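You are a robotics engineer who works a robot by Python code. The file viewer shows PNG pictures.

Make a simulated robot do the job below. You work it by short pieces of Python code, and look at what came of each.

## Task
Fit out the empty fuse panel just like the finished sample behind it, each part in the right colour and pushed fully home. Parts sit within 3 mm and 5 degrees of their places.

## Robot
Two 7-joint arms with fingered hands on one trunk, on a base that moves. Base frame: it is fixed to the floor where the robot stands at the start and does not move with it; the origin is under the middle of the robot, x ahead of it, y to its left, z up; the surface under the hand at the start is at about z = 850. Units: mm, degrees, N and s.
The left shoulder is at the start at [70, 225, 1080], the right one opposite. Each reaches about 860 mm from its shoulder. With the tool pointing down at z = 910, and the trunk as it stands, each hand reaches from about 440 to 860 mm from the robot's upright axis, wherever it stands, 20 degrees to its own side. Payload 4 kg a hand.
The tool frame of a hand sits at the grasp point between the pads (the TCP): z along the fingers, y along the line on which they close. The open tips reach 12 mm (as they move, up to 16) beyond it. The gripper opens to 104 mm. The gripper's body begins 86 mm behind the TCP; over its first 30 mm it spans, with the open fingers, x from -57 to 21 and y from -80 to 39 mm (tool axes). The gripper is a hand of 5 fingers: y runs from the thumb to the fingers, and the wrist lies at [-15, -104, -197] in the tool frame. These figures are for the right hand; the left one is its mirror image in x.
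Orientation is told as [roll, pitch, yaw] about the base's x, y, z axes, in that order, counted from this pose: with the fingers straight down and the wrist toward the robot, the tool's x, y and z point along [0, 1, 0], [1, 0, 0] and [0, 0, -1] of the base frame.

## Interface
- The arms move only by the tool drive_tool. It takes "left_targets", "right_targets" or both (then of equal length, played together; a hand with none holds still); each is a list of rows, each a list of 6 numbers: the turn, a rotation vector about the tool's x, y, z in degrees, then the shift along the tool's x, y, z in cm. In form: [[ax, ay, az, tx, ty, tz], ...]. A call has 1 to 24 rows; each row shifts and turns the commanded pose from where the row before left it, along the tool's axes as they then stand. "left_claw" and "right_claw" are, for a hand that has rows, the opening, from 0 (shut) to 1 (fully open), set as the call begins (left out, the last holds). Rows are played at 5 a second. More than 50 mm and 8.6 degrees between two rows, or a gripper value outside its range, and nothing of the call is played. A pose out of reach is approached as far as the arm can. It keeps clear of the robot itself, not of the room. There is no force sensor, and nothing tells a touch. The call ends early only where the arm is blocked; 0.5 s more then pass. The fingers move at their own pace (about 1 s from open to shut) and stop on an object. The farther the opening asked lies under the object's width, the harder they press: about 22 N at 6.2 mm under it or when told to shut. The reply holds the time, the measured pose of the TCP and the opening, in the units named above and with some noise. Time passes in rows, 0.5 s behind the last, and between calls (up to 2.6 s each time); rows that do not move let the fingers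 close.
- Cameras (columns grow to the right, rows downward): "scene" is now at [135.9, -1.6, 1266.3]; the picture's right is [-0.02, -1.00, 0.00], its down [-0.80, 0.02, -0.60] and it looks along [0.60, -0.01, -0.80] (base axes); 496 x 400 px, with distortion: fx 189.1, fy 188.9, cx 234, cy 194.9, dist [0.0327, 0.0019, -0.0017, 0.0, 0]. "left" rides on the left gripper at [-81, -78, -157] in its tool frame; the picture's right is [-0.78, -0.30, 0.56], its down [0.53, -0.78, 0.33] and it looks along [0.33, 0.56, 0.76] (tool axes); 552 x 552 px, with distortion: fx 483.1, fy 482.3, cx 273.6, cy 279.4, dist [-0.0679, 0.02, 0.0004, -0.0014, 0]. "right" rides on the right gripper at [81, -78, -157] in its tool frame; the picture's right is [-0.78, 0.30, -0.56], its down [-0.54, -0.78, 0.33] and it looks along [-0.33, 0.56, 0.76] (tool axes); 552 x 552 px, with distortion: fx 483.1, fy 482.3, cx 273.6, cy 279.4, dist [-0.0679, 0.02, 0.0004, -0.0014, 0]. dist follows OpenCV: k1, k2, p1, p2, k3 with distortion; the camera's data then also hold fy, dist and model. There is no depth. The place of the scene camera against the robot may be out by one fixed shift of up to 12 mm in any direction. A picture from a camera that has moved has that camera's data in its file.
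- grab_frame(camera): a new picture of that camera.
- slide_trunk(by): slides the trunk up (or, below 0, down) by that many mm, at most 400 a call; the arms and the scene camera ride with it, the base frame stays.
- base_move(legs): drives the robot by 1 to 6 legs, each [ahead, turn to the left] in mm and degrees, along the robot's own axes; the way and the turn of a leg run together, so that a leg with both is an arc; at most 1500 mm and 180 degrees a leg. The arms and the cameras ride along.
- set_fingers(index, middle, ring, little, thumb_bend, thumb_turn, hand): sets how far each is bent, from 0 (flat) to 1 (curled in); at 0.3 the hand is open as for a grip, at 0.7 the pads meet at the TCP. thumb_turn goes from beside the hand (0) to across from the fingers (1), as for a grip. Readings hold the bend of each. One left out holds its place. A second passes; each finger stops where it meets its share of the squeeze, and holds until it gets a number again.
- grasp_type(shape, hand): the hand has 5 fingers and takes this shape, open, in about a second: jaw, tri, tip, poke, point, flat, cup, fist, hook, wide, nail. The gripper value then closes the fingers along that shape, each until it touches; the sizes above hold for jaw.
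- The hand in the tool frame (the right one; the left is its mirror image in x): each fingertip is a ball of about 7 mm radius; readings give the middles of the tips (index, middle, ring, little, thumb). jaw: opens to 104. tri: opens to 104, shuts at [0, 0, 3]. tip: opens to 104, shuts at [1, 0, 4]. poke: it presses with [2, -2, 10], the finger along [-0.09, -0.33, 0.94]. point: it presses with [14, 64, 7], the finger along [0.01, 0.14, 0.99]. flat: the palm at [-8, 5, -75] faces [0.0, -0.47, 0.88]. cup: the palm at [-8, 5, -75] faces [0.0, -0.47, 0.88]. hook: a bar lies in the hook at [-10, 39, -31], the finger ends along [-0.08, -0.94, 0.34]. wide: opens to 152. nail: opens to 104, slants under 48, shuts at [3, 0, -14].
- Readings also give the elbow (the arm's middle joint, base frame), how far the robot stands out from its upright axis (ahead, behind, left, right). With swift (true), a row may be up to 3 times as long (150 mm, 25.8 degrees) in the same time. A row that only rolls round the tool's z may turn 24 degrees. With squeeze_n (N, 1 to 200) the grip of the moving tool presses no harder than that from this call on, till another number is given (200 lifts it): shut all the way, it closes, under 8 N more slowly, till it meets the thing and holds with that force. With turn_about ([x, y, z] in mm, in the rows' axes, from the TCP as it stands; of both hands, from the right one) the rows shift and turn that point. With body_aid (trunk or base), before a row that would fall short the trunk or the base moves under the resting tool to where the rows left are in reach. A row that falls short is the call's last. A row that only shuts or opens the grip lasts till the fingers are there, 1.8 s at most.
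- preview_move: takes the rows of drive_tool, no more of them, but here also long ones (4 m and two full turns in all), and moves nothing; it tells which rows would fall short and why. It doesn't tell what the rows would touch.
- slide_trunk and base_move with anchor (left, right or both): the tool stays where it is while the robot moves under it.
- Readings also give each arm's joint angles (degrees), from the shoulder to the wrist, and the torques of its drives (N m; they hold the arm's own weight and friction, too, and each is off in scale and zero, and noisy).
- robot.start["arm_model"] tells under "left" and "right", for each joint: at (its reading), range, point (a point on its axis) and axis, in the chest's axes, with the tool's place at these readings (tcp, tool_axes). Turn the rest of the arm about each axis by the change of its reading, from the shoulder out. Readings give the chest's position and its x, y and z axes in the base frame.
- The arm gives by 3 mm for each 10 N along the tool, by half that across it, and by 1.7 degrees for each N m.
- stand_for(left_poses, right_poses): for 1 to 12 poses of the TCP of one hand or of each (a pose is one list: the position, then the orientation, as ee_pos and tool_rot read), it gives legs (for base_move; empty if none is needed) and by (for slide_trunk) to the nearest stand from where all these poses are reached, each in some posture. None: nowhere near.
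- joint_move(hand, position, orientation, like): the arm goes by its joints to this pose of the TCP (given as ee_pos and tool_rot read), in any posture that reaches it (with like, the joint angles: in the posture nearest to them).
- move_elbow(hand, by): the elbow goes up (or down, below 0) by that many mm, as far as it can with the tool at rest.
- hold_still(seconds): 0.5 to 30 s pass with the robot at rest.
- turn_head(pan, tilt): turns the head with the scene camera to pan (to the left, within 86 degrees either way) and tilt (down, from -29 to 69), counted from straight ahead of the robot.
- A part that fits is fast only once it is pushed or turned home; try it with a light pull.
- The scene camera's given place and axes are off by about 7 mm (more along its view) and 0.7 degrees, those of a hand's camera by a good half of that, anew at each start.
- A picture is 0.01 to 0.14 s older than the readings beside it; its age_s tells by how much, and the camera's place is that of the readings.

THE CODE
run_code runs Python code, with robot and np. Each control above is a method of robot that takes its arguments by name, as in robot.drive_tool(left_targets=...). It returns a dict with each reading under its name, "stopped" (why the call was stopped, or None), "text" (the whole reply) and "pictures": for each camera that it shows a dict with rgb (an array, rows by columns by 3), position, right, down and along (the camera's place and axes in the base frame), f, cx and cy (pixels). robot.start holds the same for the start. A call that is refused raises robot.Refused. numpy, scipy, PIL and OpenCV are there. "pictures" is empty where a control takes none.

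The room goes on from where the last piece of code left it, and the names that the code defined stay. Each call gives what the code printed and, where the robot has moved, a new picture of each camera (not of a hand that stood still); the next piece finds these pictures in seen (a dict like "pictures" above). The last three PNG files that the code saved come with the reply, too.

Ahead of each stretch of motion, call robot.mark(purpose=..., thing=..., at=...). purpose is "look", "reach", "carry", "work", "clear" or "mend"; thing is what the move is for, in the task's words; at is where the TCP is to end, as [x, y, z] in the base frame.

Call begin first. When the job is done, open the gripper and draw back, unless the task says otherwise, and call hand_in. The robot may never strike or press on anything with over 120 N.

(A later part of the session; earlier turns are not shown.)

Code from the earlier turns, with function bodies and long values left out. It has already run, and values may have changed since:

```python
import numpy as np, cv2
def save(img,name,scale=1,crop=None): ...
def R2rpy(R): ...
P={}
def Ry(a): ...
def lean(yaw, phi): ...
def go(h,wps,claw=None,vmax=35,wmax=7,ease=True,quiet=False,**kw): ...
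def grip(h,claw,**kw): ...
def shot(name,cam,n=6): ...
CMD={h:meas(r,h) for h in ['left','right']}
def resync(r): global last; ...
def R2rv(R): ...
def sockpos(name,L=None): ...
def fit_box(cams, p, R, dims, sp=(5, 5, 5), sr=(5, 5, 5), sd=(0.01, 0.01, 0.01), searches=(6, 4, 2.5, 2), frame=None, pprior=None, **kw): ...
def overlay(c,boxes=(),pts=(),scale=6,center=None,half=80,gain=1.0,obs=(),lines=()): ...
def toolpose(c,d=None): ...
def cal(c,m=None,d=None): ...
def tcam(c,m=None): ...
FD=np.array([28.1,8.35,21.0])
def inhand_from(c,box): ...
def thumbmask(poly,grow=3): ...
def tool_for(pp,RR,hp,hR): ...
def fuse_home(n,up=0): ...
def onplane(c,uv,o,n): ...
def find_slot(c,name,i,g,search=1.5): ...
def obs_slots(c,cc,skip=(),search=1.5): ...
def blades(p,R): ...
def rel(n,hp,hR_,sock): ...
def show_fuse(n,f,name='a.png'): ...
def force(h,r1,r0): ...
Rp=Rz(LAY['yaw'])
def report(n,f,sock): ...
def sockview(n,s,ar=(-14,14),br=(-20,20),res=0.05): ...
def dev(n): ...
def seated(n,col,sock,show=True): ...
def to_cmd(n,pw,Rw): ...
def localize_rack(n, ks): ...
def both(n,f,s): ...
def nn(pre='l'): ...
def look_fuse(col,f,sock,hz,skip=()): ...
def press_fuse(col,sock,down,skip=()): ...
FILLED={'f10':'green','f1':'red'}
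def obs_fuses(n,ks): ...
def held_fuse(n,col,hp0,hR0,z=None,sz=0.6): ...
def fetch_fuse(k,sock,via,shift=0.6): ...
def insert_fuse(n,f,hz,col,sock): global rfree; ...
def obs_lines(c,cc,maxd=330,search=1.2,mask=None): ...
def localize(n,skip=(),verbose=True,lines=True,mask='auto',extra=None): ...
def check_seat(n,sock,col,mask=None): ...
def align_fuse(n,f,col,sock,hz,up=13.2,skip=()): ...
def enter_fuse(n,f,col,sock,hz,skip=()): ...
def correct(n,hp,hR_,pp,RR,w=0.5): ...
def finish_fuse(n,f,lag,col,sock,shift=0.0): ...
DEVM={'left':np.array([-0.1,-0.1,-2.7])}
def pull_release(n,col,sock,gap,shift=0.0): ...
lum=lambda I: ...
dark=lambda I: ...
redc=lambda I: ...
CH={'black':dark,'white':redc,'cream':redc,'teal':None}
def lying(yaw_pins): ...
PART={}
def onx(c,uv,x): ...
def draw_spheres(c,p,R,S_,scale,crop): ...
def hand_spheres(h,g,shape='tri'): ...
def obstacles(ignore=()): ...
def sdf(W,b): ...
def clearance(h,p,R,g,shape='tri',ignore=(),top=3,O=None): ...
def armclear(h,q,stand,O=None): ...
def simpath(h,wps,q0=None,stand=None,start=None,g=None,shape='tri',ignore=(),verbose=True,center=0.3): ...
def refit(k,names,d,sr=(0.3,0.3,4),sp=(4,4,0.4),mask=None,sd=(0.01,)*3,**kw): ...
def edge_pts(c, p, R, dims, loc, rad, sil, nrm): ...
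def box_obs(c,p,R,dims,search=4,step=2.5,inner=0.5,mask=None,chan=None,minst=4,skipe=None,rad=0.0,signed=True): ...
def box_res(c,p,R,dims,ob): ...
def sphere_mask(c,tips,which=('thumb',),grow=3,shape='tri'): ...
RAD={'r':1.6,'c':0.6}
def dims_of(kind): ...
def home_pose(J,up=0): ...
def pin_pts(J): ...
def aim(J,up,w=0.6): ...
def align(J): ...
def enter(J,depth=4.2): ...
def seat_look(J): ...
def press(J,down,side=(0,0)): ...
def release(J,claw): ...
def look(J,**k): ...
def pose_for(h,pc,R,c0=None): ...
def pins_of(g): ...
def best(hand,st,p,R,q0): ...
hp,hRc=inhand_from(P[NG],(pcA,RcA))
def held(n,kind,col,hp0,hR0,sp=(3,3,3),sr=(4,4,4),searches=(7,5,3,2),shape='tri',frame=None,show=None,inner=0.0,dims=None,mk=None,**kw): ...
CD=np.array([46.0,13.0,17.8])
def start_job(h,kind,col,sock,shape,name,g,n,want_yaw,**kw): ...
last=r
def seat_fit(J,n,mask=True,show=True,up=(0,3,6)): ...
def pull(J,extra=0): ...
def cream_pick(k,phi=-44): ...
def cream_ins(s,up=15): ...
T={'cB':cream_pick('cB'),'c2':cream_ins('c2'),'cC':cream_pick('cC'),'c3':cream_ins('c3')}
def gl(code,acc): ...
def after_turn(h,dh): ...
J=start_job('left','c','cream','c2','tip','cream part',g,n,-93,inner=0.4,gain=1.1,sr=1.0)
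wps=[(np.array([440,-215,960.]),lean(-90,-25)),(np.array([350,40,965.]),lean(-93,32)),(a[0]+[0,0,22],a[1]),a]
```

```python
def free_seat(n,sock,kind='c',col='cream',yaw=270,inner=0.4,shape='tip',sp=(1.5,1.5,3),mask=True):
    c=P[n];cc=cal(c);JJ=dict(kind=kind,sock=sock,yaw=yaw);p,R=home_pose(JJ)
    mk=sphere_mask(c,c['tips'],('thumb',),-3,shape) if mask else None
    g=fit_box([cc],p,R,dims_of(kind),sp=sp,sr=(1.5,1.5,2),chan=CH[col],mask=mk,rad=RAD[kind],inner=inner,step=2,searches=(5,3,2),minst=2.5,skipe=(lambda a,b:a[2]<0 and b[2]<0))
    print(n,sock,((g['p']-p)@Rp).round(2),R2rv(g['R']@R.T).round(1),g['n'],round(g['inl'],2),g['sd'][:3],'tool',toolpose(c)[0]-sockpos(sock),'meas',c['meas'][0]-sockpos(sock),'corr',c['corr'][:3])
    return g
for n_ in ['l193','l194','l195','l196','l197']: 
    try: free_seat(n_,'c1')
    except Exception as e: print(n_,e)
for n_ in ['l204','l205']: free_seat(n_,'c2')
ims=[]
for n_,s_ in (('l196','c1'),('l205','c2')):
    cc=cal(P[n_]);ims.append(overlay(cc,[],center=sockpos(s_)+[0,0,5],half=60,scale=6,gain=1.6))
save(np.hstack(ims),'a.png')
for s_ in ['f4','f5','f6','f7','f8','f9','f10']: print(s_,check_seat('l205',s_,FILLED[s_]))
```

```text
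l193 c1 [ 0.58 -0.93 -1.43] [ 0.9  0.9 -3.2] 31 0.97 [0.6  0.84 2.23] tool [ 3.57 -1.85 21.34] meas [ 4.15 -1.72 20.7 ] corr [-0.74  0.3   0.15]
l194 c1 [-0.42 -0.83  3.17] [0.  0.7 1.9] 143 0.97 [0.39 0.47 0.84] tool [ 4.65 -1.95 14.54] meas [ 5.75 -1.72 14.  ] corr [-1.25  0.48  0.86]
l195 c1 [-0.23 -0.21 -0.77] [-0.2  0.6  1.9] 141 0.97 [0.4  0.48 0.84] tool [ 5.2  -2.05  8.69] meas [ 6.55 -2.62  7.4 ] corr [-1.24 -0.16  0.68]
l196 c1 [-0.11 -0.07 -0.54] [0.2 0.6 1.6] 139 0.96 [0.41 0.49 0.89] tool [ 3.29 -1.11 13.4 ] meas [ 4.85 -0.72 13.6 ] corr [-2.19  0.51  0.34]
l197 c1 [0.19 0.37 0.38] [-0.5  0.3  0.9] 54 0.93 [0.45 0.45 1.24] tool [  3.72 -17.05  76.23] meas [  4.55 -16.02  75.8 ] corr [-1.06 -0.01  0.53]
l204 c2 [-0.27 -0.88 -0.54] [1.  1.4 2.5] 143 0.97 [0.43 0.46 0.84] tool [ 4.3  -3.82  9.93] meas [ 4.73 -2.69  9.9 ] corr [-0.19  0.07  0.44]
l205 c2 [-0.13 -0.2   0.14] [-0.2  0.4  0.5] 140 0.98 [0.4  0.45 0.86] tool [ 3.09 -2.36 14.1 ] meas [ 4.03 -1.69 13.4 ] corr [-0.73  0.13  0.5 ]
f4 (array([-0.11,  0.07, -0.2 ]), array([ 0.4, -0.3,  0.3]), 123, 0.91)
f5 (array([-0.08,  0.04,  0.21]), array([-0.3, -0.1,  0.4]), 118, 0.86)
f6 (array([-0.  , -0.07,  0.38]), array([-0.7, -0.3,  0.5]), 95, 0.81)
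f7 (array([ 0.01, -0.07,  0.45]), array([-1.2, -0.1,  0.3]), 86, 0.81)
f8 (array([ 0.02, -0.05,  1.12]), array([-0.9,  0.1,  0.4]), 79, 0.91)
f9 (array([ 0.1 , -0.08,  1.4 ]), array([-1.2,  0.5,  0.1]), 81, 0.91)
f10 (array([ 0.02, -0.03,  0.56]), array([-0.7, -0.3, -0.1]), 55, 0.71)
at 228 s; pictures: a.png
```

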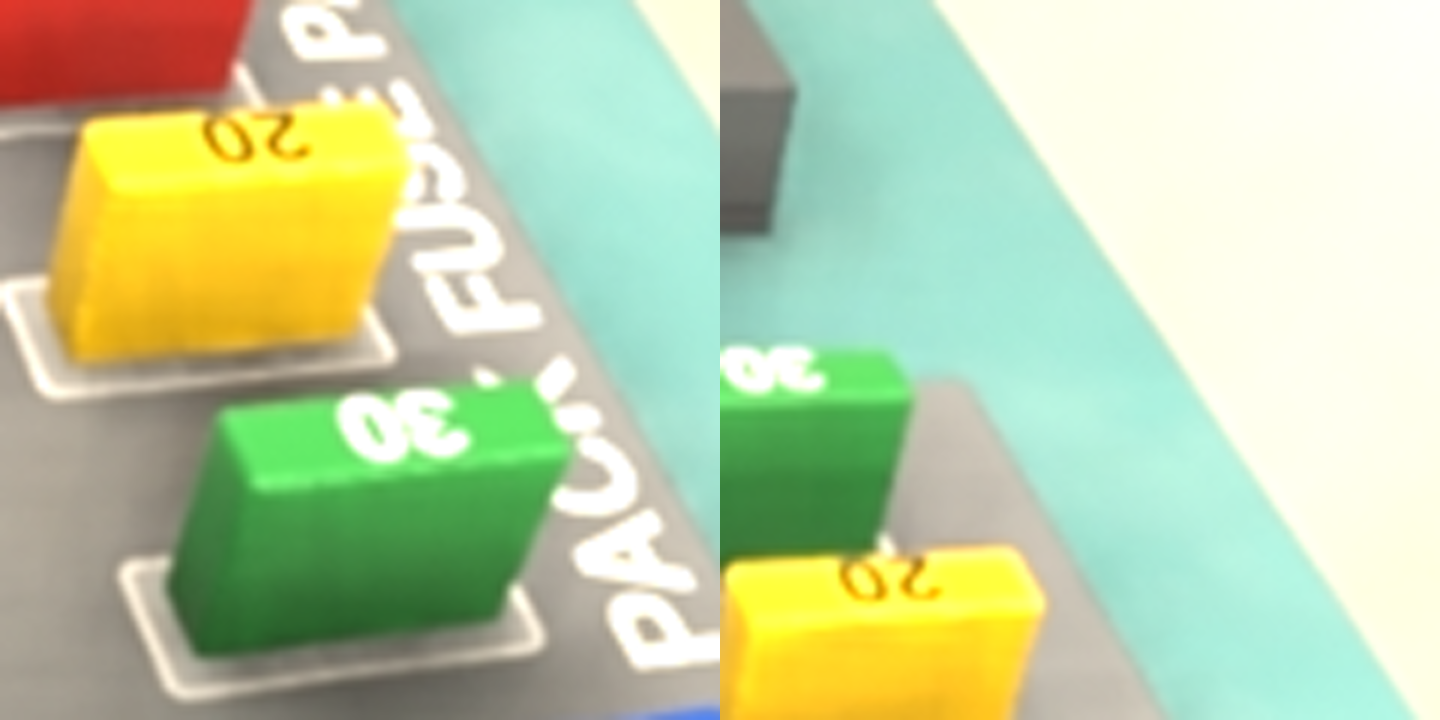

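```python
cc=cal(P['l205'])
bx=[(*fuse_home(s_),FD) for s_ in ['f6','f7','f8','f9','f10']]
save(overlay(cc,bx,center=(312,200),half=95,scale=7,gain=1.1),'a.png')
save(overlay(cc,[],center=(312,200),half=95,scale=7,gain=1.1),'b.png')
```

```text
at 228 s; pictures: a.png, b.png
```

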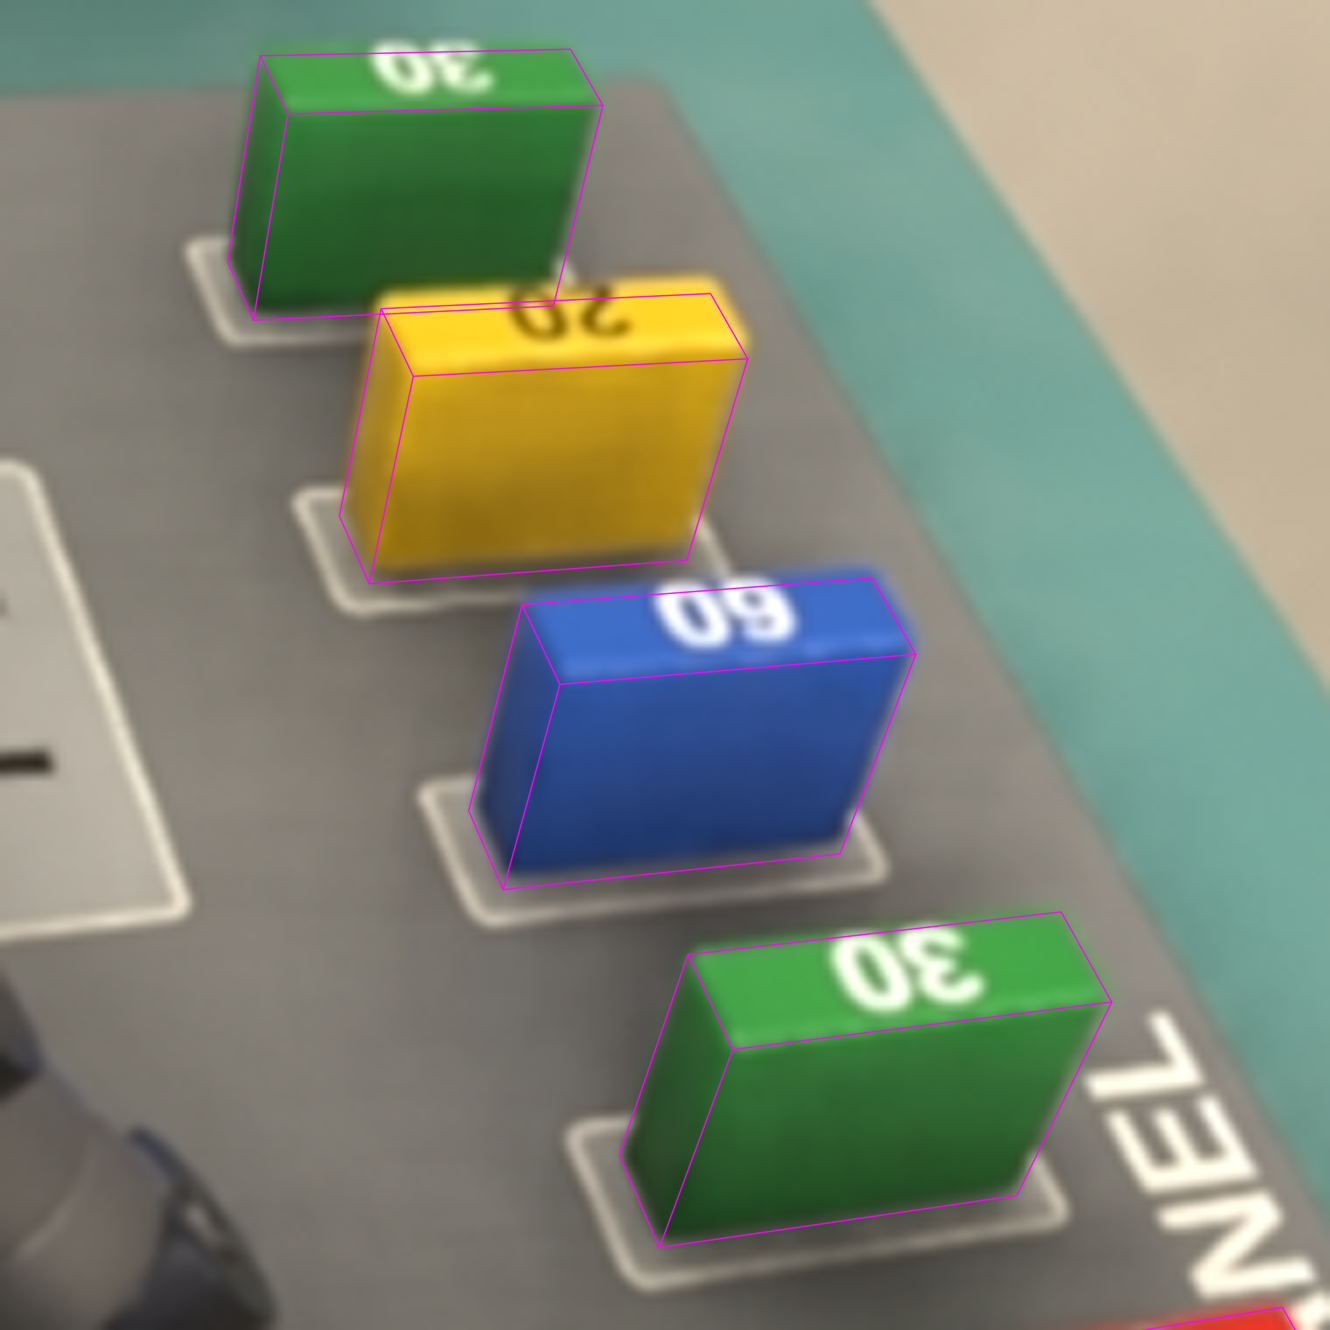

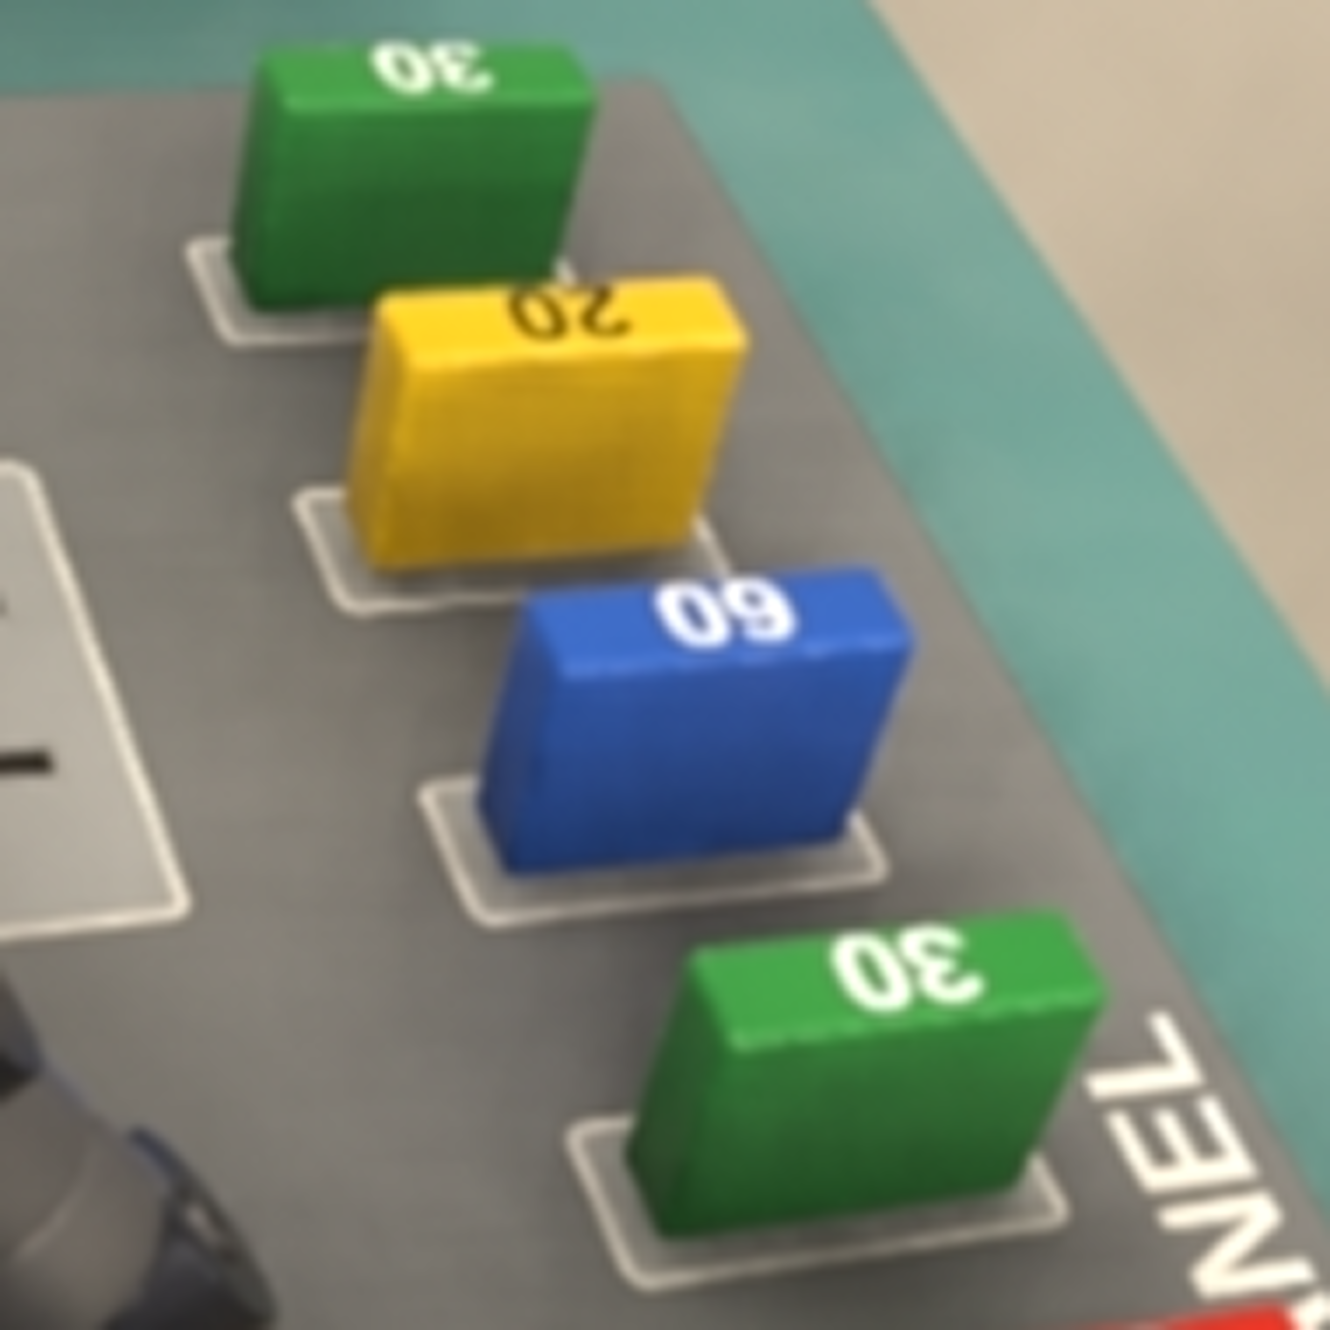

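```python
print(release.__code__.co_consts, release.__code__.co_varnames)
pC,RC_=cream_pick('cC')
for gq in (0.54,0.42): print(clearance('left',pC,RC_,gq,'tip',ignore=('cC',),top=5))
qn=np.array(last['left_joint angles'])
for hd in (-56,-59,-62):
    dh=hd-last['robot x, y, heading'][2]
    st,s0=after_turn('left',dh);s0=(s0[0]+[0,0,60],s0[1]);print(hd,s0[0],R2rpy(s0[1]))
    wps=[(np.array([255,-220,975.]),lean(-102,5)),(np.array([195,-400,930.]),lean(-85,-38)),(pC+[0,0,32],RC_),(pC,RC_),(pC+[0,0,50],RC_),(np.array([215,-330,965.]),lean(-88,-22)),(np.array([300,-70,970.]),lean(-93,30)),(T['c3'][0]+[0,0,25],T['c3'][1]),(T['c3'][0]-[0,0,25],T['c3'][1])]
    simpath('left',wps,stand=st,start=s0,g=0.54,shape='tip',ignore=('cC','panel'))
```

```text
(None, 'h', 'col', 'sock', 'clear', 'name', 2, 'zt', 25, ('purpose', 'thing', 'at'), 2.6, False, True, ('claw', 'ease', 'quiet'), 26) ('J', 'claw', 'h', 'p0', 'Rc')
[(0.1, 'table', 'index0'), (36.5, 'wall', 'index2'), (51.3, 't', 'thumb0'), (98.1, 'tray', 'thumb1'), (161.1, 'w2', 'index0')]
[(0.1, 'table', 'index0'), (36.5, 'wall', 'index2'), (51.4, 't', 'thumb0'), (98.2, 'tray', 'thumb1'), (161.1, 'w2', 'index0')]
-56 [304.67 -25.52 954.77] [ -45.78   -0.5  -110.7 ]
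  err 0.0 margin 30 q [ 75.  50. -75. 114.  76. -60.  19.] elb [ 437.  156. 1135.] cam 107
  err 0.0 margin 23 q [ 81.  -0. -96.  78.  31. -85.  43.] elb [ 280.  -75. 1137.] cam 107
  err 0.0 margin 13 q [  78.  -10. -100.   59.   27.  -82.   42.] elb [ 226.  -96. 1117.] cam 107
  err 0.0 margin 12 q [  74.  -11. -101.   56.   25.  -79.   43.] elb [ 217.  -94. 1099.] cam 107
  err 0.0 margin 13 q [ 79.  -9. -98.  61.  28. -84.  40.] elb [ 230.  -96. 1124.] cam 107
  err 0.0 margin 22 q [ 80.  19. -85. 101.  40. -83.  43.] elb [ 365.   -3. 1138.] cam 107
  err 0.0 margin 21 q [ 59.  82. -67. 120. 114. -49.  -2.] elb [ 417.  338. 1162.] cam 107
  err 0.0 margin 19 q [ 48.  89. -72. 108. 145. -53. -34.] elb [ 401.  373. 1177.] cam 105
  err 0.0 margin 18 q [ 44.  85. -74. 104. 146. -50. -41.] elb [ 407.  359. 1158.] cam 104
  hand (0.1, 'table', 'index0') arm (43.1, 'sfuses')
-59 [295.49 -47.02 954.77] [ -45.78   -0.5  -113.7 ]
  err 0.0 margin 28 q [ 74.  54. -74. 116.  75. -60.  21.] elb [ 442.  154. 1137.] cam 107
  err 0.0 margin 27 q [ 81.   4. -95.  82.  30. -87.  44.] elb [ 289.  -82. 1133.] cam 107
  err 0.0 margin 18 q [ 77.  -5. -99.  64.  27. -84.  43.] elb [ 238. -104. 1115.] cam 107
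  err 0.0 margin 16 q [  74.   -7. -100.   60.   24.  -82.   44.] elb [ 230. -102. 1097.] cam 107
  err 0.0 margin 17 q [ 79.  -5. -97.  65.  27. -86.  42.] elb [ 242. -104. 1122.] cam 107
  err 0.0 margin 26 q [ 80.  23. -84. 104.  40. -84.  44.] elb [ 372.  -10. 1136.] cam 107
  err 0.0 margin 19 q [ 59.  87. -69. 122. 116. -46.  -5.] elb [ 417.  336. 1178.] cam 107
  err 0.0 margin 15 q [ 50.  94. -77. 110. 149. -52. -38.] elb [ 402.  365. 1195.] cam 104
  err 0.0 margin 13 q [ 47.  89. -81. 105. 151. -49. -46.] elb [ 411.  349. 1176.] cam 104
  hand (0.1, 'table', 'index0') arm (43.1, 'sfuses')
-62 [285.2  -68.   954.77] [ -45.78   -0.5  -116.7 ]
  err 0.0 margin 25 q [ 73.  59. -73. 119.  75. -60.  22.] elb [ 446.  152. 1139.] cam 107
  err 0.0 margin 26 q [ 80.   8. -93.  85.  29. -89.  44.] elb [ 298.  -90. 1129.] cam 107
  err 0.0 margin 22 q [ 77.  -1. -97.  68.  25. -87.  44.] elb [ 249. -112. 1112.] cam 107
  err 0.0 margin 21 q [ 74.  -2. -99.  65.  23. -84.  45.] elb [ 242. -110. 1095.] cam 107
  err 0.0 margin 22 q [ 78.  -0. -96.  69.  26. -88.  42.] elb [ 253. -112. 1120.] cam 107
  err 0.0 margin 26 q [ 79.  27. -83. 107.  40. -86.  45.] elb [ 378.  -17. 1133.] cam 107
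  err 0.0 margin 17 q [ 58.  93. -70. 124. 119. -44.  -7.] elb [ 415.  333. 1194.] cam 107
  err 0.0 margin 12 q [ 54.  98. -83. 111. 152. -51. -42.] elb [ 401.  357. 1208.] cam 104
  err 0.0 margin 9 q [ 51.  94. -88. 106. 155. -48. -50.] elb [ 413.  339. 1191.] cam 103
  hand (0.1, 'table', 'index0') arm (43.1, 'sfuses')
at 228 s; pictures: none, as the robot has not moved
```

```python
via=release(J,0.54)
p_,R_=CMD['left']
r=go('left',[via,(np.r_[p_[:2],958.],R_)] if not isinstance(via,list) else via+[(np.r_[p_[:2],958.],R_)])
n=nn();shot(n,'left');print(n,via)
localize(n,tuple(FILLED));free_seat(n,'c2')
dh=-57.5-last['robot x, y, heading'][2]
for fr in (0.25,0.5,0.75,1):
    st,s0=after_turn('left',dh*fr);simpath('left',[(s0[0]+[0,0,0.5],s0[1])],stand=st,start=s0,g=0.54,shape='tip')
```

```text
t=231.2 left pos [333.7 110.7 956.6] rot [-45.6, -0.5, -92.6] dev [-1.4  0.7 -1.4] rdev [-0.  -0.2  0.2] open 57.6 q [53.2, 77.1, -66.1, 104.1, 137.0, -69.2, -29.1] elb [340.4, 475.0, 1143.4] chestz 1189.9 stopped None
l206 (array([335.15, 110.02, 915.27]), array([[ 0.7 , -0.05, -0.72],
       [-0.04, -1.  ,  0.03],
       [-0.72,  0.01, -0.7 ]]))
l206 sock 0 slots 2 rms 0.14 lines 101 0.12 corr [-0.25  0.82  0.27  0.03 -0.02 -0.09]
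l206 c2 [ 0.13 -0.1   1.19] [0.2 0.4 1. ] 67 0.97 [0.56 0.75 1.73] tool [ 2.91 -2.56 79.91] meas [ 3.13 -2.49 79.  ] corr [-0.25  0.82  0.27]
  err 0.0 margin 27 q [ 53.  77. -66. 104. 137. -70. -29.] elb [ 368.  434. 1141.] cam 101
  hand (55.6, 'c2', 'index0') arm (89.5, 'srelays')
  err 0.0 margin 27 q [ 53.  77. -66. 104. 137. -70. -29.] elb [ 391.  393. 1141.] cam 101
  hand (56.7, 'f8', 'index0') arm (87.7, 'srelays')
  err 0.0 margin 27 q [ 53.  77. -66. 104. 137. -70. -29.] elb [ 411.  350. 1141.] cam 101
  hand (53.3, 'f9', 'index0') arm (89.6, 'srelays')
  err 0.0 margin 27 q [ 53.  77. -66. 104. 137. -70. -29.] elb [ 427.  305. 1141.] cam 101
  hand (50.5, 'f10', 'index0') arm (95.2, 'srelays')
at 231 s; pictures: scene, left
```

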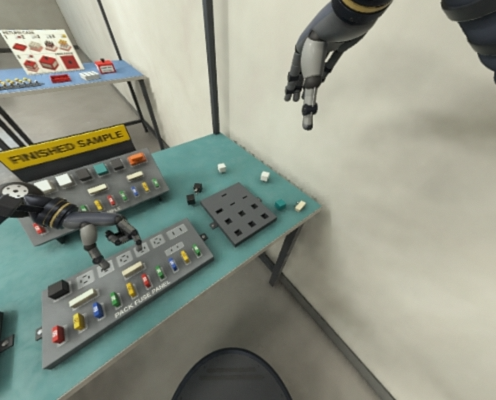

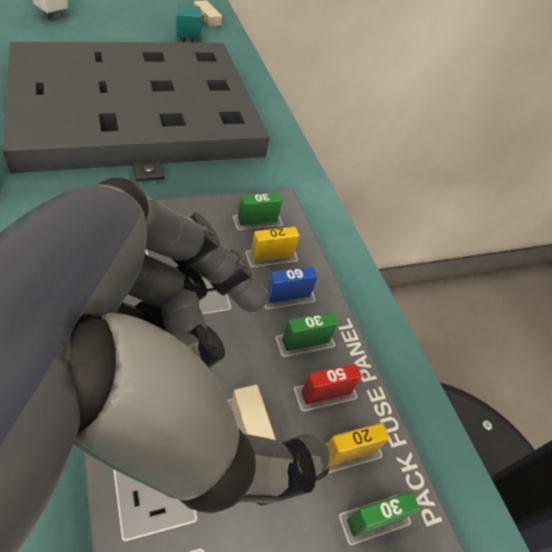

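```python
robot.mark(purpose='reach',thing='cream part',at=list(pC))
r=robot.base_move(legs=[[0,float(dh)]]);resync(r);print(r['stopped'],r['robot x, y, heading'],CMD['left'][0])
DEVM['left']=np.zeros(3)
wps=[(np.array([255,-220,972.]),lean(-102,5)),(np.array([198,-400,928.]),lean(-85,-38)),(pC+[0,0,32],RC_)]
simpath('left',wps,g=0.54,shape='tip')
r=go('left',wps)
n=nn();shot(n,'left');print(n);shot('r8','right')
c=P[n];cc=cal(c);g=PART['cC']
f=fit_box([cc],g['p'],g['R'],CD,sp=(5,5,1.2),sr=(0.3,0.3,4),chan=CH['cream'],searches=(12,8,6,4,2.5,1.5),step=2,rad=0.6,inner=0.6,minst=2.5)
print(f['p'],pins_of(f),f['n'],f['inl'],f['sd'])
save(overlay(cc,[(f['p'],f['R'],CD)],half=100,scale=5,obs=f['obs']),'a.png')
```

```text
None [-111.6, 141.4, -57.4] [299.  -36.4 957.9]
  err 0.0 margin 29 q [ 73.  52. -73. 115.  75. -61.  20.] elb [ 438.  155. 1130.] cam 107
  err 0.0 margin 25 q [ 80.   2. -94.  80.  30. -86.  42.] elb [ 286.  -76. 1130.] cam 107
  err 0.0 margin 15 q [ 77.  -8. -98.  62.  26. -83.  42.] elb [ 232.  -99. 1113.] cam 107
  hand (19.6, 'cC', 'index0') arm (120.0, 'wall')
t=236.6 left pos [ 201.1 -430.2  896.8] rot [44.0, -0.1, -80.9] dev [1.1 1.9 2.1] rdev [-0.1 -0.   0.2] open 57.5 q [74.7, -7.3, -94.7, 61.7, 22.3, -84.4, 39.8] elb [233.0, -95.0, 1105.0] chestz 1190.1 stopped None
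l207
[ 203.41 -430.63  857.3 ] 9.027034346468062 199 0.8743718592964824 [0.42 0.1  0.22 0.18 0.21 0.34 0.01 0.01 0.01]
at 237 s; pictures: scene, right, left, a.png
```

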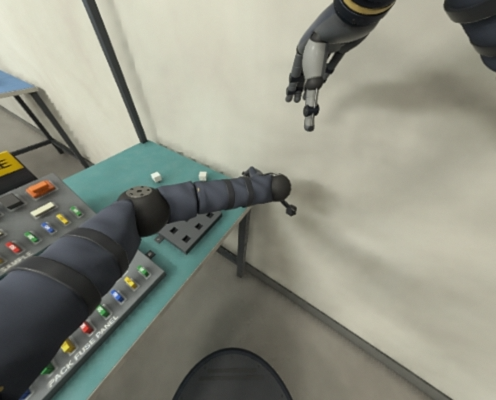

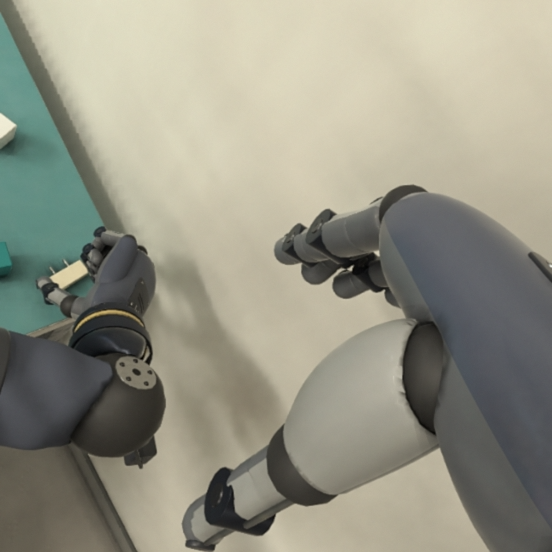

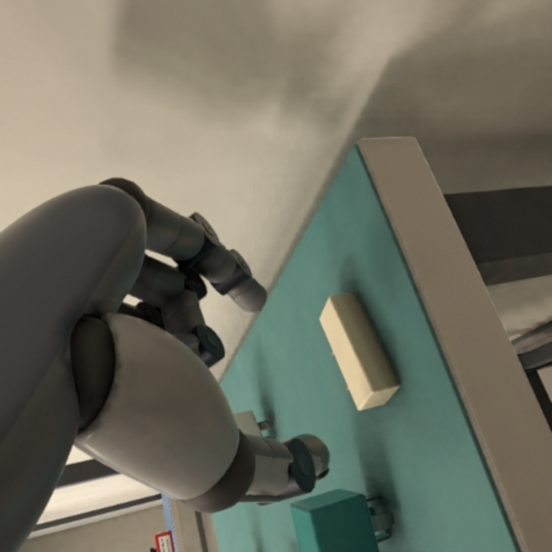

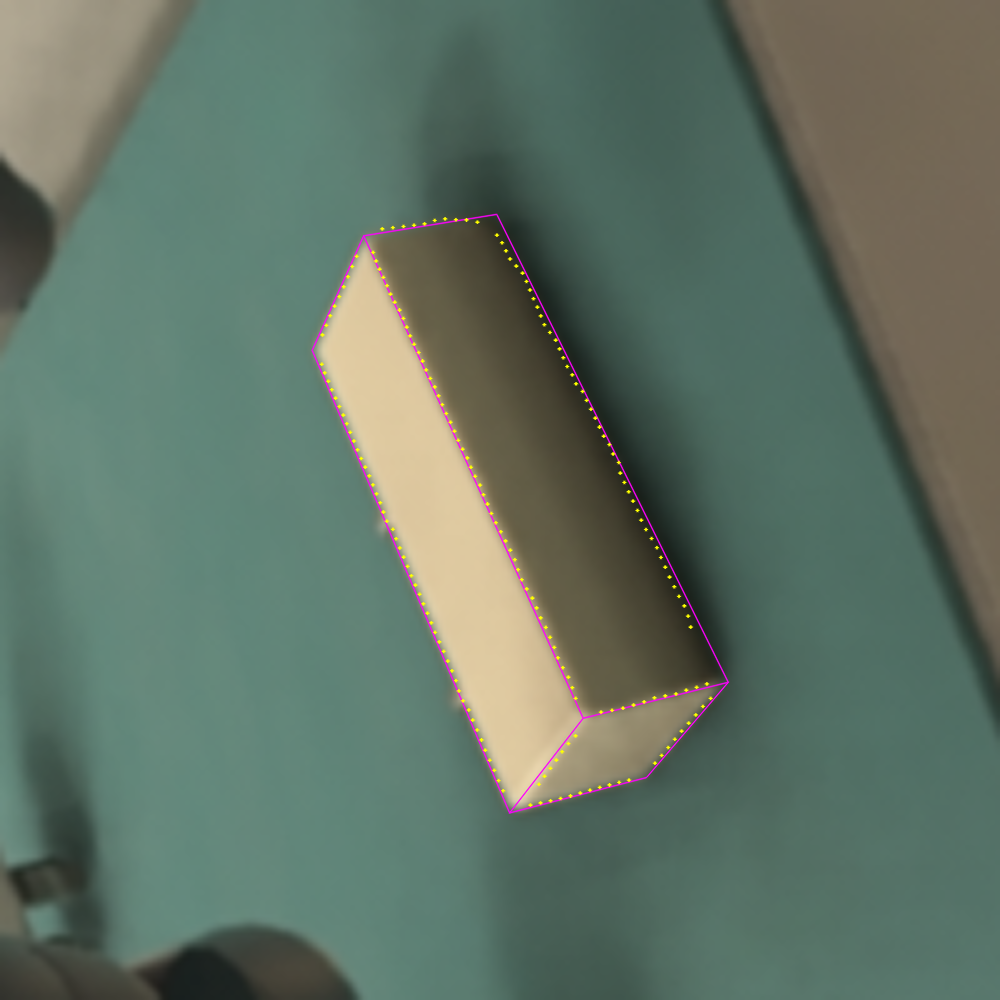

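```python
pcC=f['p']+1.6*f['R'][:,2]+[0,0,1.6]
Rw=lean(pins_of(f)-90,-44)
pw,_=pose_for('left',pcC,Rw,np.array([0,-1.5,3.6]))
pcm,Rcm=to_cmd('l207',pw,Rw);print(pw,pcm,R2rpy(Rcm))
fC=f
r=go('left',[(pcm,Rcm)],vmax=20)
n=nn();shot(n,'left');print(n,r['left_fingertips'])
c=P[n];cc=cal(c)
mk=sphere_mask(c,c['tips'],('thumb',),-3,'tip')
f=fit_box([cc],fC['p'],fC['R'],CD,sp=(2,2,2),sr=(1,1,2),chan=CH['cream'],searches=(7,5,3,2),step=2,rad=0.6,inner=0.4,minst=2.5,mask=mk)
print(f['p'],pins_of(f),f['n'],f['inl'],f['sd']);ih=inhand_from(c,(f['p'],f['R']));print(ih)
print('pinch rel part (long, up, top)',ih[1].T@(np.array([0.3,-1.15,3.25])-ih[0]))
save(overlay(cc,[(f['p'],f['R'],CD)],half=100,scale=5,obs=f['obs']),'a.png')
```

```text
[ 199.59 -432.76  861.49] [ 198.87 -434.35  860.37] [ 43.98   0.15 -81.15]
t=237.8 left pos [ 199.2 -433.2  860.5] rot [44.0, -0.2, -80.9] dev [0.3 1.2 0.1] rdev [-0.3 -0.1  0.2] open 57.9 q [69.5, -9.0, -93.2, 56.8, 16.9, -81.3, 39.3] elb [219.7, -94.2, 1075.8] chestz 1190.6 stopped None
l208 [[-0.5, 34.6, 4.0], [8.5, -3.2, -46.9], [25.7, -6.9, -55.3], [37.1, -8.0, -62.2], [1.1, -36.8, 3.1]]
[ 203.3  -431.13  857.08] 8.948523271477205 183 0.9562841530054644 [0.56 0.11 0.18 0.19 0.28 0.54 0.01 0.01 0.01]
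(array([ 0.89, -1.77,  5.3 ]), array([[-0.  ,  0.69, -0.72],
       [ 1.  ,  0.  , -0.  ],
       [ 0.  , -0.72, -0.69]]))
pinch rel part (long, up, top) [0.62 1.07 1.85]
at 238 s; pictures: scene, left, a.png
```

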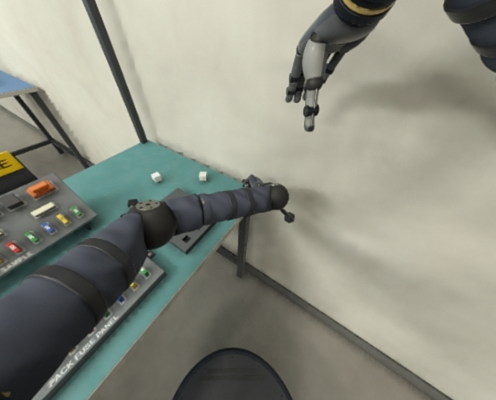

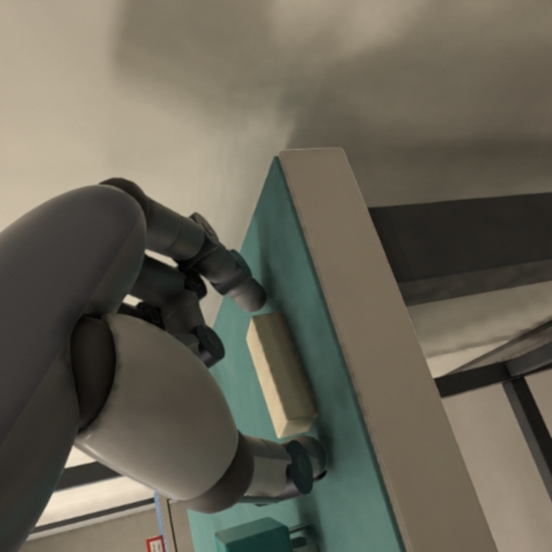

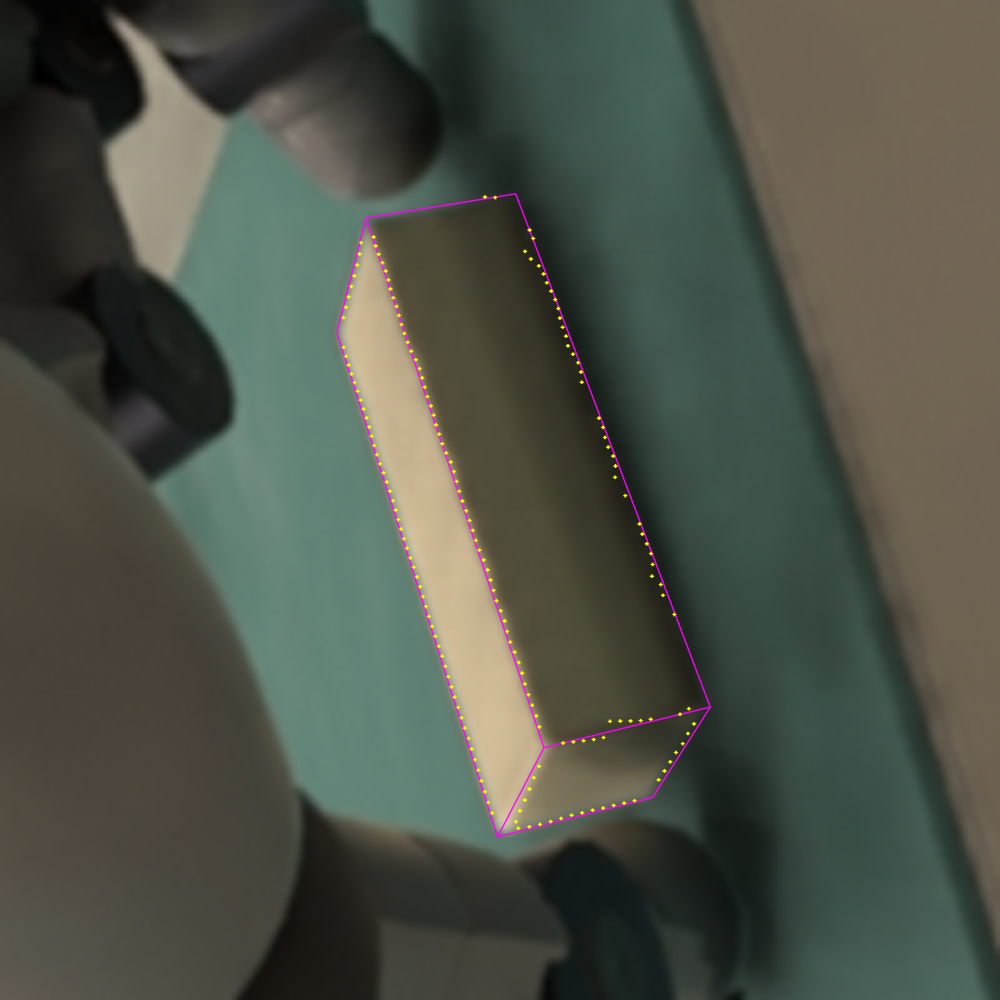

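```python
r=grip('left',0.0,squeeze_n=10);print(r['left_opening'],r['left_fingertips'])
PART['cC']['gone']=True
robot.mark(purpose='carry',thing='cream part',at=list(T['c3'][0]))
p_,R_=CMD['left']
r=go('left',[(p_+[0,0,55],R_)],vmax=25)
n=nn();shot(n,'left');print(n,r['left_fingertips'])
g=held(n,'c','cream',np.array([0.6,-1.8,5.3]),hRc,shape='tip',inner=0.4,sp=(2,0.25,2),sr=(2,1,2),minst=2.5)
save(overlay(tcam(P[n]),[(g['p'],g['R'],CD)],half=100,scale=5,obs=g['obs']),'a.png')
J=start_job('left','c','cream','c3','tip','cream part',g,n,-93,inner=0.4,gain=1.1,sr=1.0)
a=aim(J,20,0);print(a[0],R2rpy(a[1]))
wps=[(np.array([220,-335,960.]),lean(-86,-25)),(np.array([300,-80,968.]),lean(-93,30)),(a[0]+[0,0,24],a[1]),a]
simpath('left',wps,g=0.4,shape='tip')
```

```text
t=238.5 left pos [ 199.4 -433.   860.5] rot [44.0, -0.2, -80.9] dev [0.5 1.4 0.1] rdev [-0.3 -0.1  0.2] open 45.0 q [69.5, -8.9, -93.2, 56.9, 16.9, -81.4, 39.3] elb [219.7, -94.2, 1075.8] chestz 1190.6 stopped None
45.0 [[-0.1, 27.8, 4.3], [8.5, -3.2, -46.9], [25.7, -6.9, -55.3], [37.1, -8.0, -62.2], [1.0, -31.9, 2.5]]
t=239.8 left pos [ 199.5 -432.4  914.8] rot [44.2, 0.3, -81.1] dev [ 0.6  2.  -0.6] rdev [ 0.2 -0.2  0. ] open 40.3 q [73.8, -7.2, -89.3, 62.4, 19.6, -86.7, 35.3] elb [232.4, -92.4, 1099.3] chestz 1190.6 stopped None
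l209 [[0.2, 25.9, 3.9], [8.9, -2.6, -56.5], [24.8, -6.2, -62.9], [36.3, -7.1, -68.8], [0.0, -31.0, 2.6]]
 in hand [-0.11 -2.07  4.68] [ 0.43 -1.2  -0.28] n 184 inl 0.99 sd [0.2  0.22 0.39 0.52 0.29 0.29] 
[327.9    1.15 909.71] [-45.87  -0.53 -92.77]
  err 0.0 margin 23 q [ 72.  18. -77. 100.  32. -90.  38.] elb [ 352.  -11. 1099.] cam 107
  err 0.0 margin 21 q [ 43.  81. -51. 120. 111. -50.  -1.] elb [ 419.  329. 1150.] cam 107
  err 0.0 margin 16 q [ 30.  92. -56. 109. 148. -52. -37.] elb [ 402.  369. 1190.] cam 105
  err 0.0 margin 16 q [ 29.  89. -57. 107. 148. -51. -40.] elb [ 404.  363. 1178.] cam 104
  hand (22.0, 'panel', 'index0') arm (64.7, 'sfuses')
at 240 s; pictures: scene, left, a.png
```

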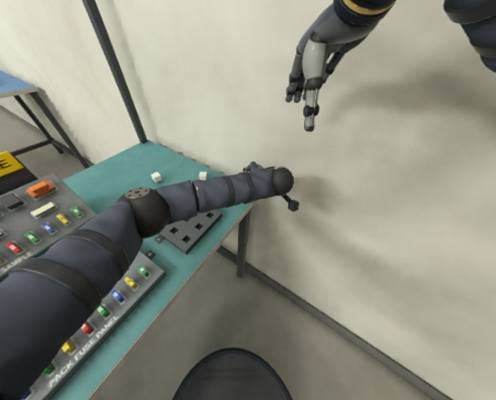

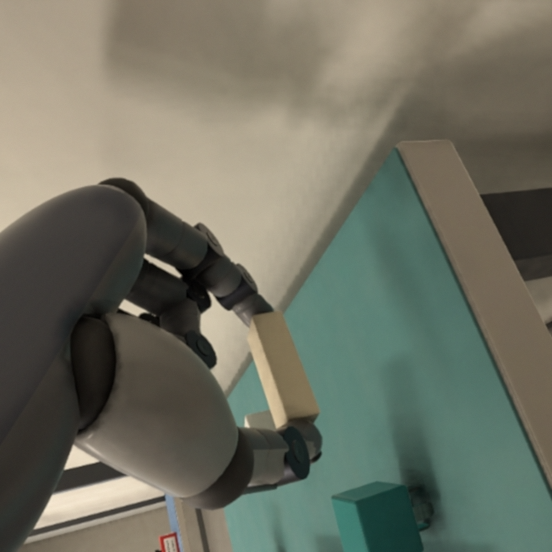

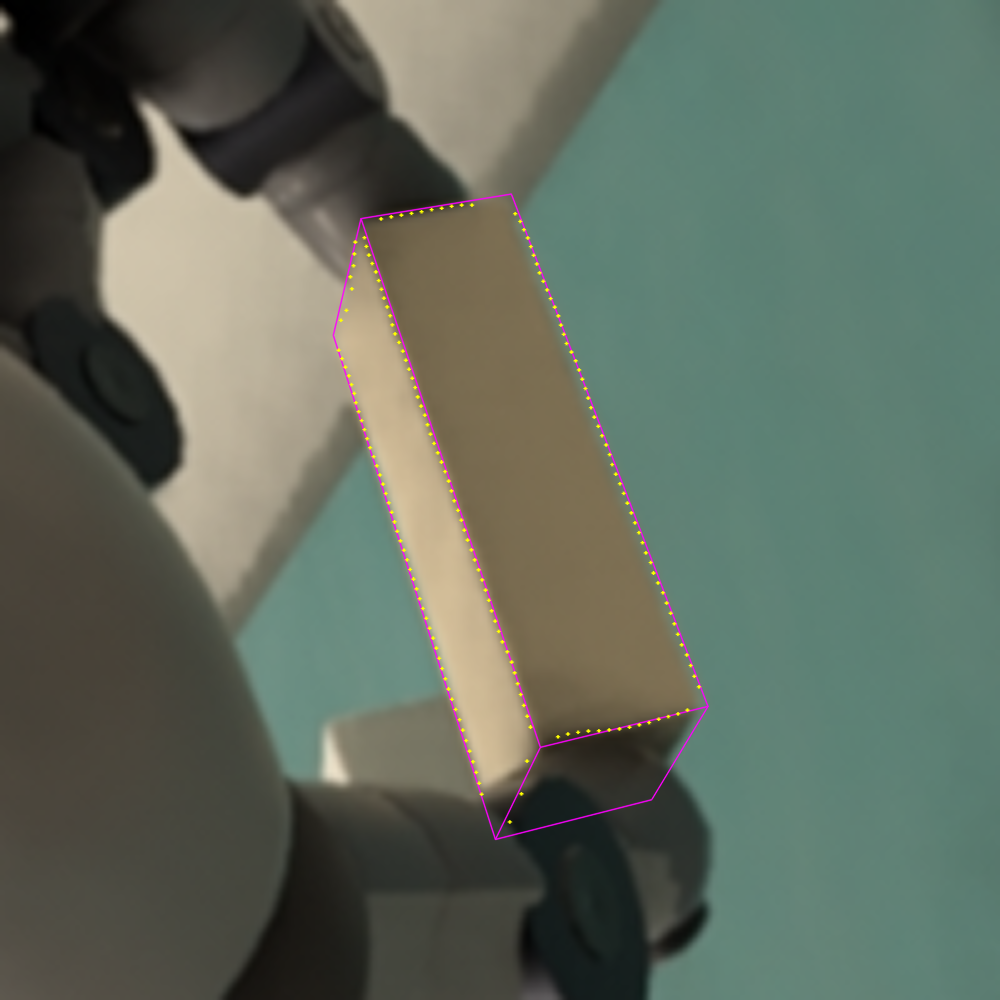

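```python
r=go('left',wps)
look(J)
for s_ in ['f7','f8','f9','f10']: print(s_,check_seat(J['n'],s_,FILLED[s_]))
```

```text
t=243.5 left pos [328.4   2.4 910.3] rot [-46.0, -0.6, -92.9] dev [0.5 1.3 0.6] rdev [-0.1  0.1 -0.1] open 41.4 q [28.6, 89.9, -57.0, 107.2, 148.4, -51.0, -40.2] elb [407.5, 364.3, 1177.9] chestz 1188.9 stopped None
l210 sock 0 slots 2 rms 0.2 lines 71 0.08 corr [-1.27  0.46 -0.08  0.04  0.01 -0.01]
 tool [327.09   2.73 909.72] dev [-0.82  1.58  0.  ]
 in hand [ 0.27 -2.58  4.81] [ 0.23 -0.49  1.46] n 188 inl 0.99 sd [0.02 0.07 0.32 0.43 0.21 0.14] 
 body [-0.75  2.04 19.65] rot [-0.91  0.8  -1.22] tips [-1.03  1.7 ] err 1.7 tipz 7.62
f7 (array([-0.11,  0.17, -0.1 ]), array([ 0.3, -0.3,  0.3]), 115, 0.85)
f8 (array([-0.12,  0.07,  0.93]), array([ 0. , -0.1,  0.5]), 103, 0.93)
f9 (array([-0.03, -0.03,  1.13]), array([-0.9,  0.5,  0.4]), 94, 0.93)
f10 (array([ 0.02, -0.06,  0.78]), array([-1.1, -0. ,  0.1]), 81, 0.78)
at 243 s; pictures: scene, left, a.png
```

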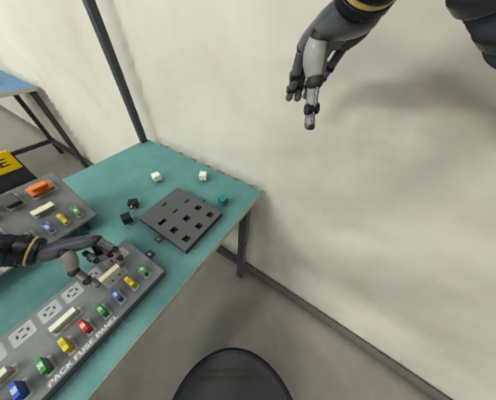

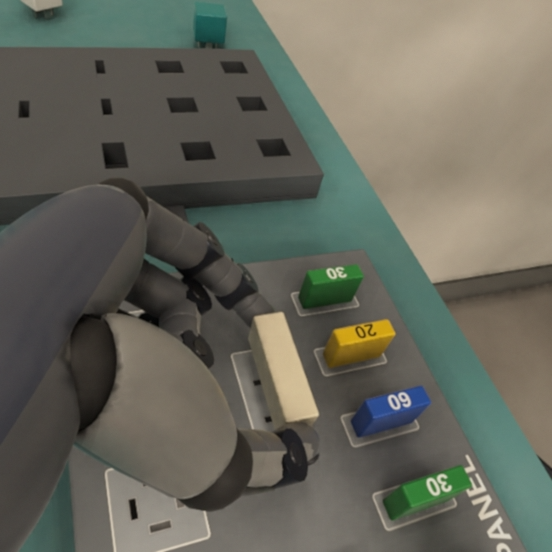

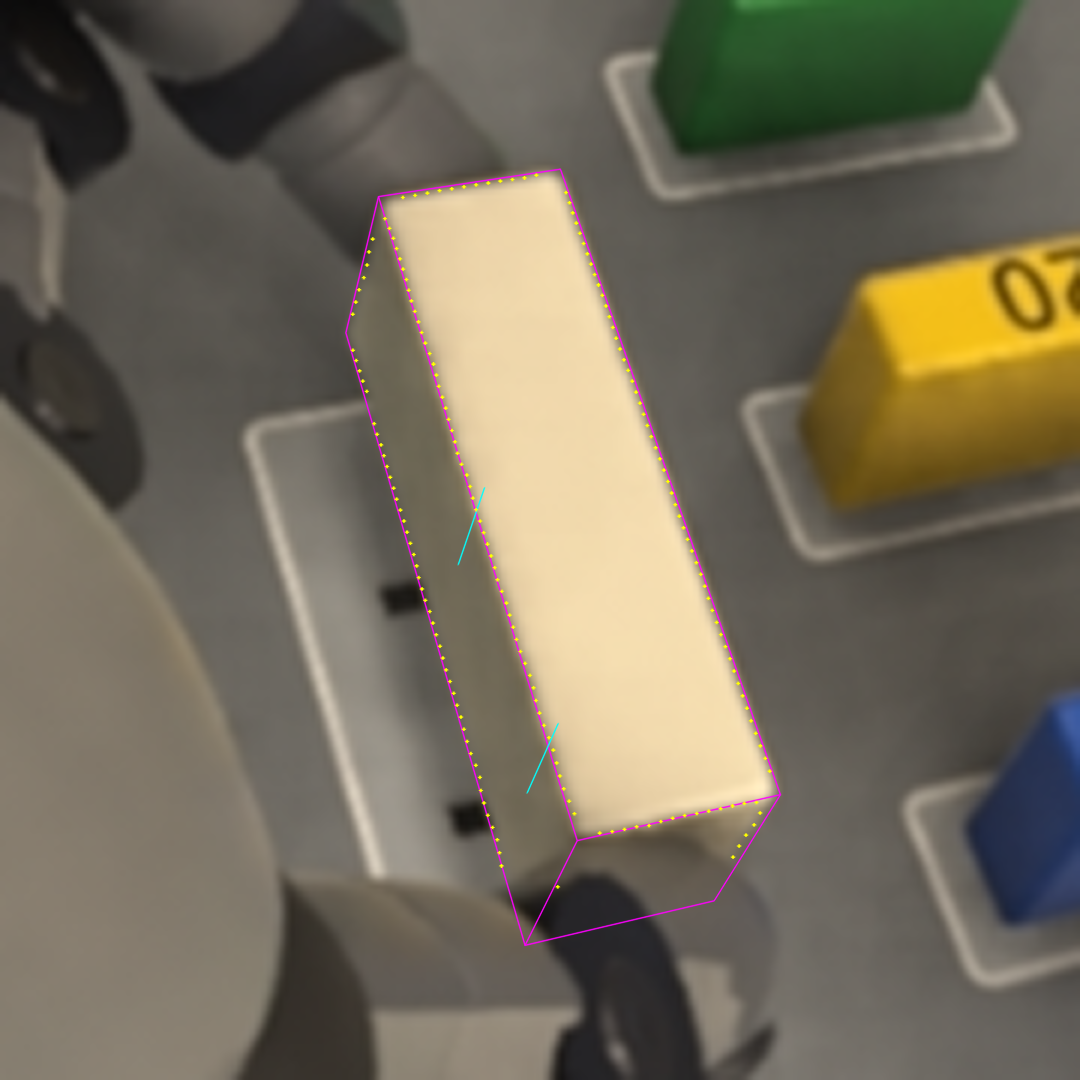

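```python
DEVM['left']=np.array([-0.8,1.3,0.2])
robot.mark(purpose='work',thing='cream part',at=list(tool_for(*home_pose(J),J['hp'],J['hR'])[0]))
align(J)
if J['err']<0.6: enter(J)
```

```text
l211 sock 0 slots 2 rms 0.14 lines 75 0.06 corr [-0.41 -0.47  0.72  0.   -0.01 -0.06]
 tool [328.64  -0.56 903.63] dev [0.1  0.25 0.32]
 in hand [ 0.18 -2.55  4.91] [-0.44 -0.28 -0.1 ] n 191 inl 0.99 sd [0.02 0.07 0.32 0.44 0.21 0.14] 
 body [ 0.84 -1.24 13.54] rot [-0.49  0.13  0.63] tips [ 0.8  -1.42] err 1.42 tipz 1.51
l212 sock 0 slots 2 rms 0.16 lines 75 0.06 corr [-1.35 -0.23  0.65  0.02  0.   -0.05]
 tool [327.6   -0.27 903.24] dev [-0.49 -0.26  0.1 ]
 in hand [ 0.04 -2.3   4.89] [ 0.27 -0.16 -0.42] n 189 inl 0.99 sd [0.02 0.07 0.31 0.43 0.21 0.14] 
 body [-0.27 -1.17 13.29] rot [0.74 0.18 0.23] tips [-0.35 -0.91] err 0.91 tipz 1.26
l213 sock 0 slots 2 rms 0.28 lines 77 0.07 corr [-1.57  0.45  0.27  0.03 -0.01 -0.05]
 tool [328.34   0.97 903.15] dev [-0.19  0.42 -0.04]
 in hand [ 0.02 -2.34  4.85] [ 0.05  0.03 -0.03] n 188 inl 0.99 sd [0.02 0.07 0.32 0.43 0.21 0.14] 
 body [ 0.43  0.13 13.21] rot [ 0.08  0.16 -0.26] tips [0.38 0.15] err 0.42 tipz 1.18
 F [0.23 0.48 2.97]
l214 sock 0 slots 2 rms 0.18 lines 51 0.08 corr [-0.68 -0.55  0.56  0.02 -0.01 -0.02]
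 tool [328.12   0.49 898.31] dev [-0.21  0.37  0.58]
 in hand [-0.46 -2.15  4.93] [-0.24 -0.6  -0.59] n 189 inl 1.0 sd [0.02 0.06 0.31 0.43 0.21 0.14] 
 body [-0.15 -0.58  8.62] rot [0.2  0.39 0.62] tips [-0.29 -0.52] err 0.52 tipz -3.41
 lag 0.62
at 247 s; pictures: scene, left, a.png
```

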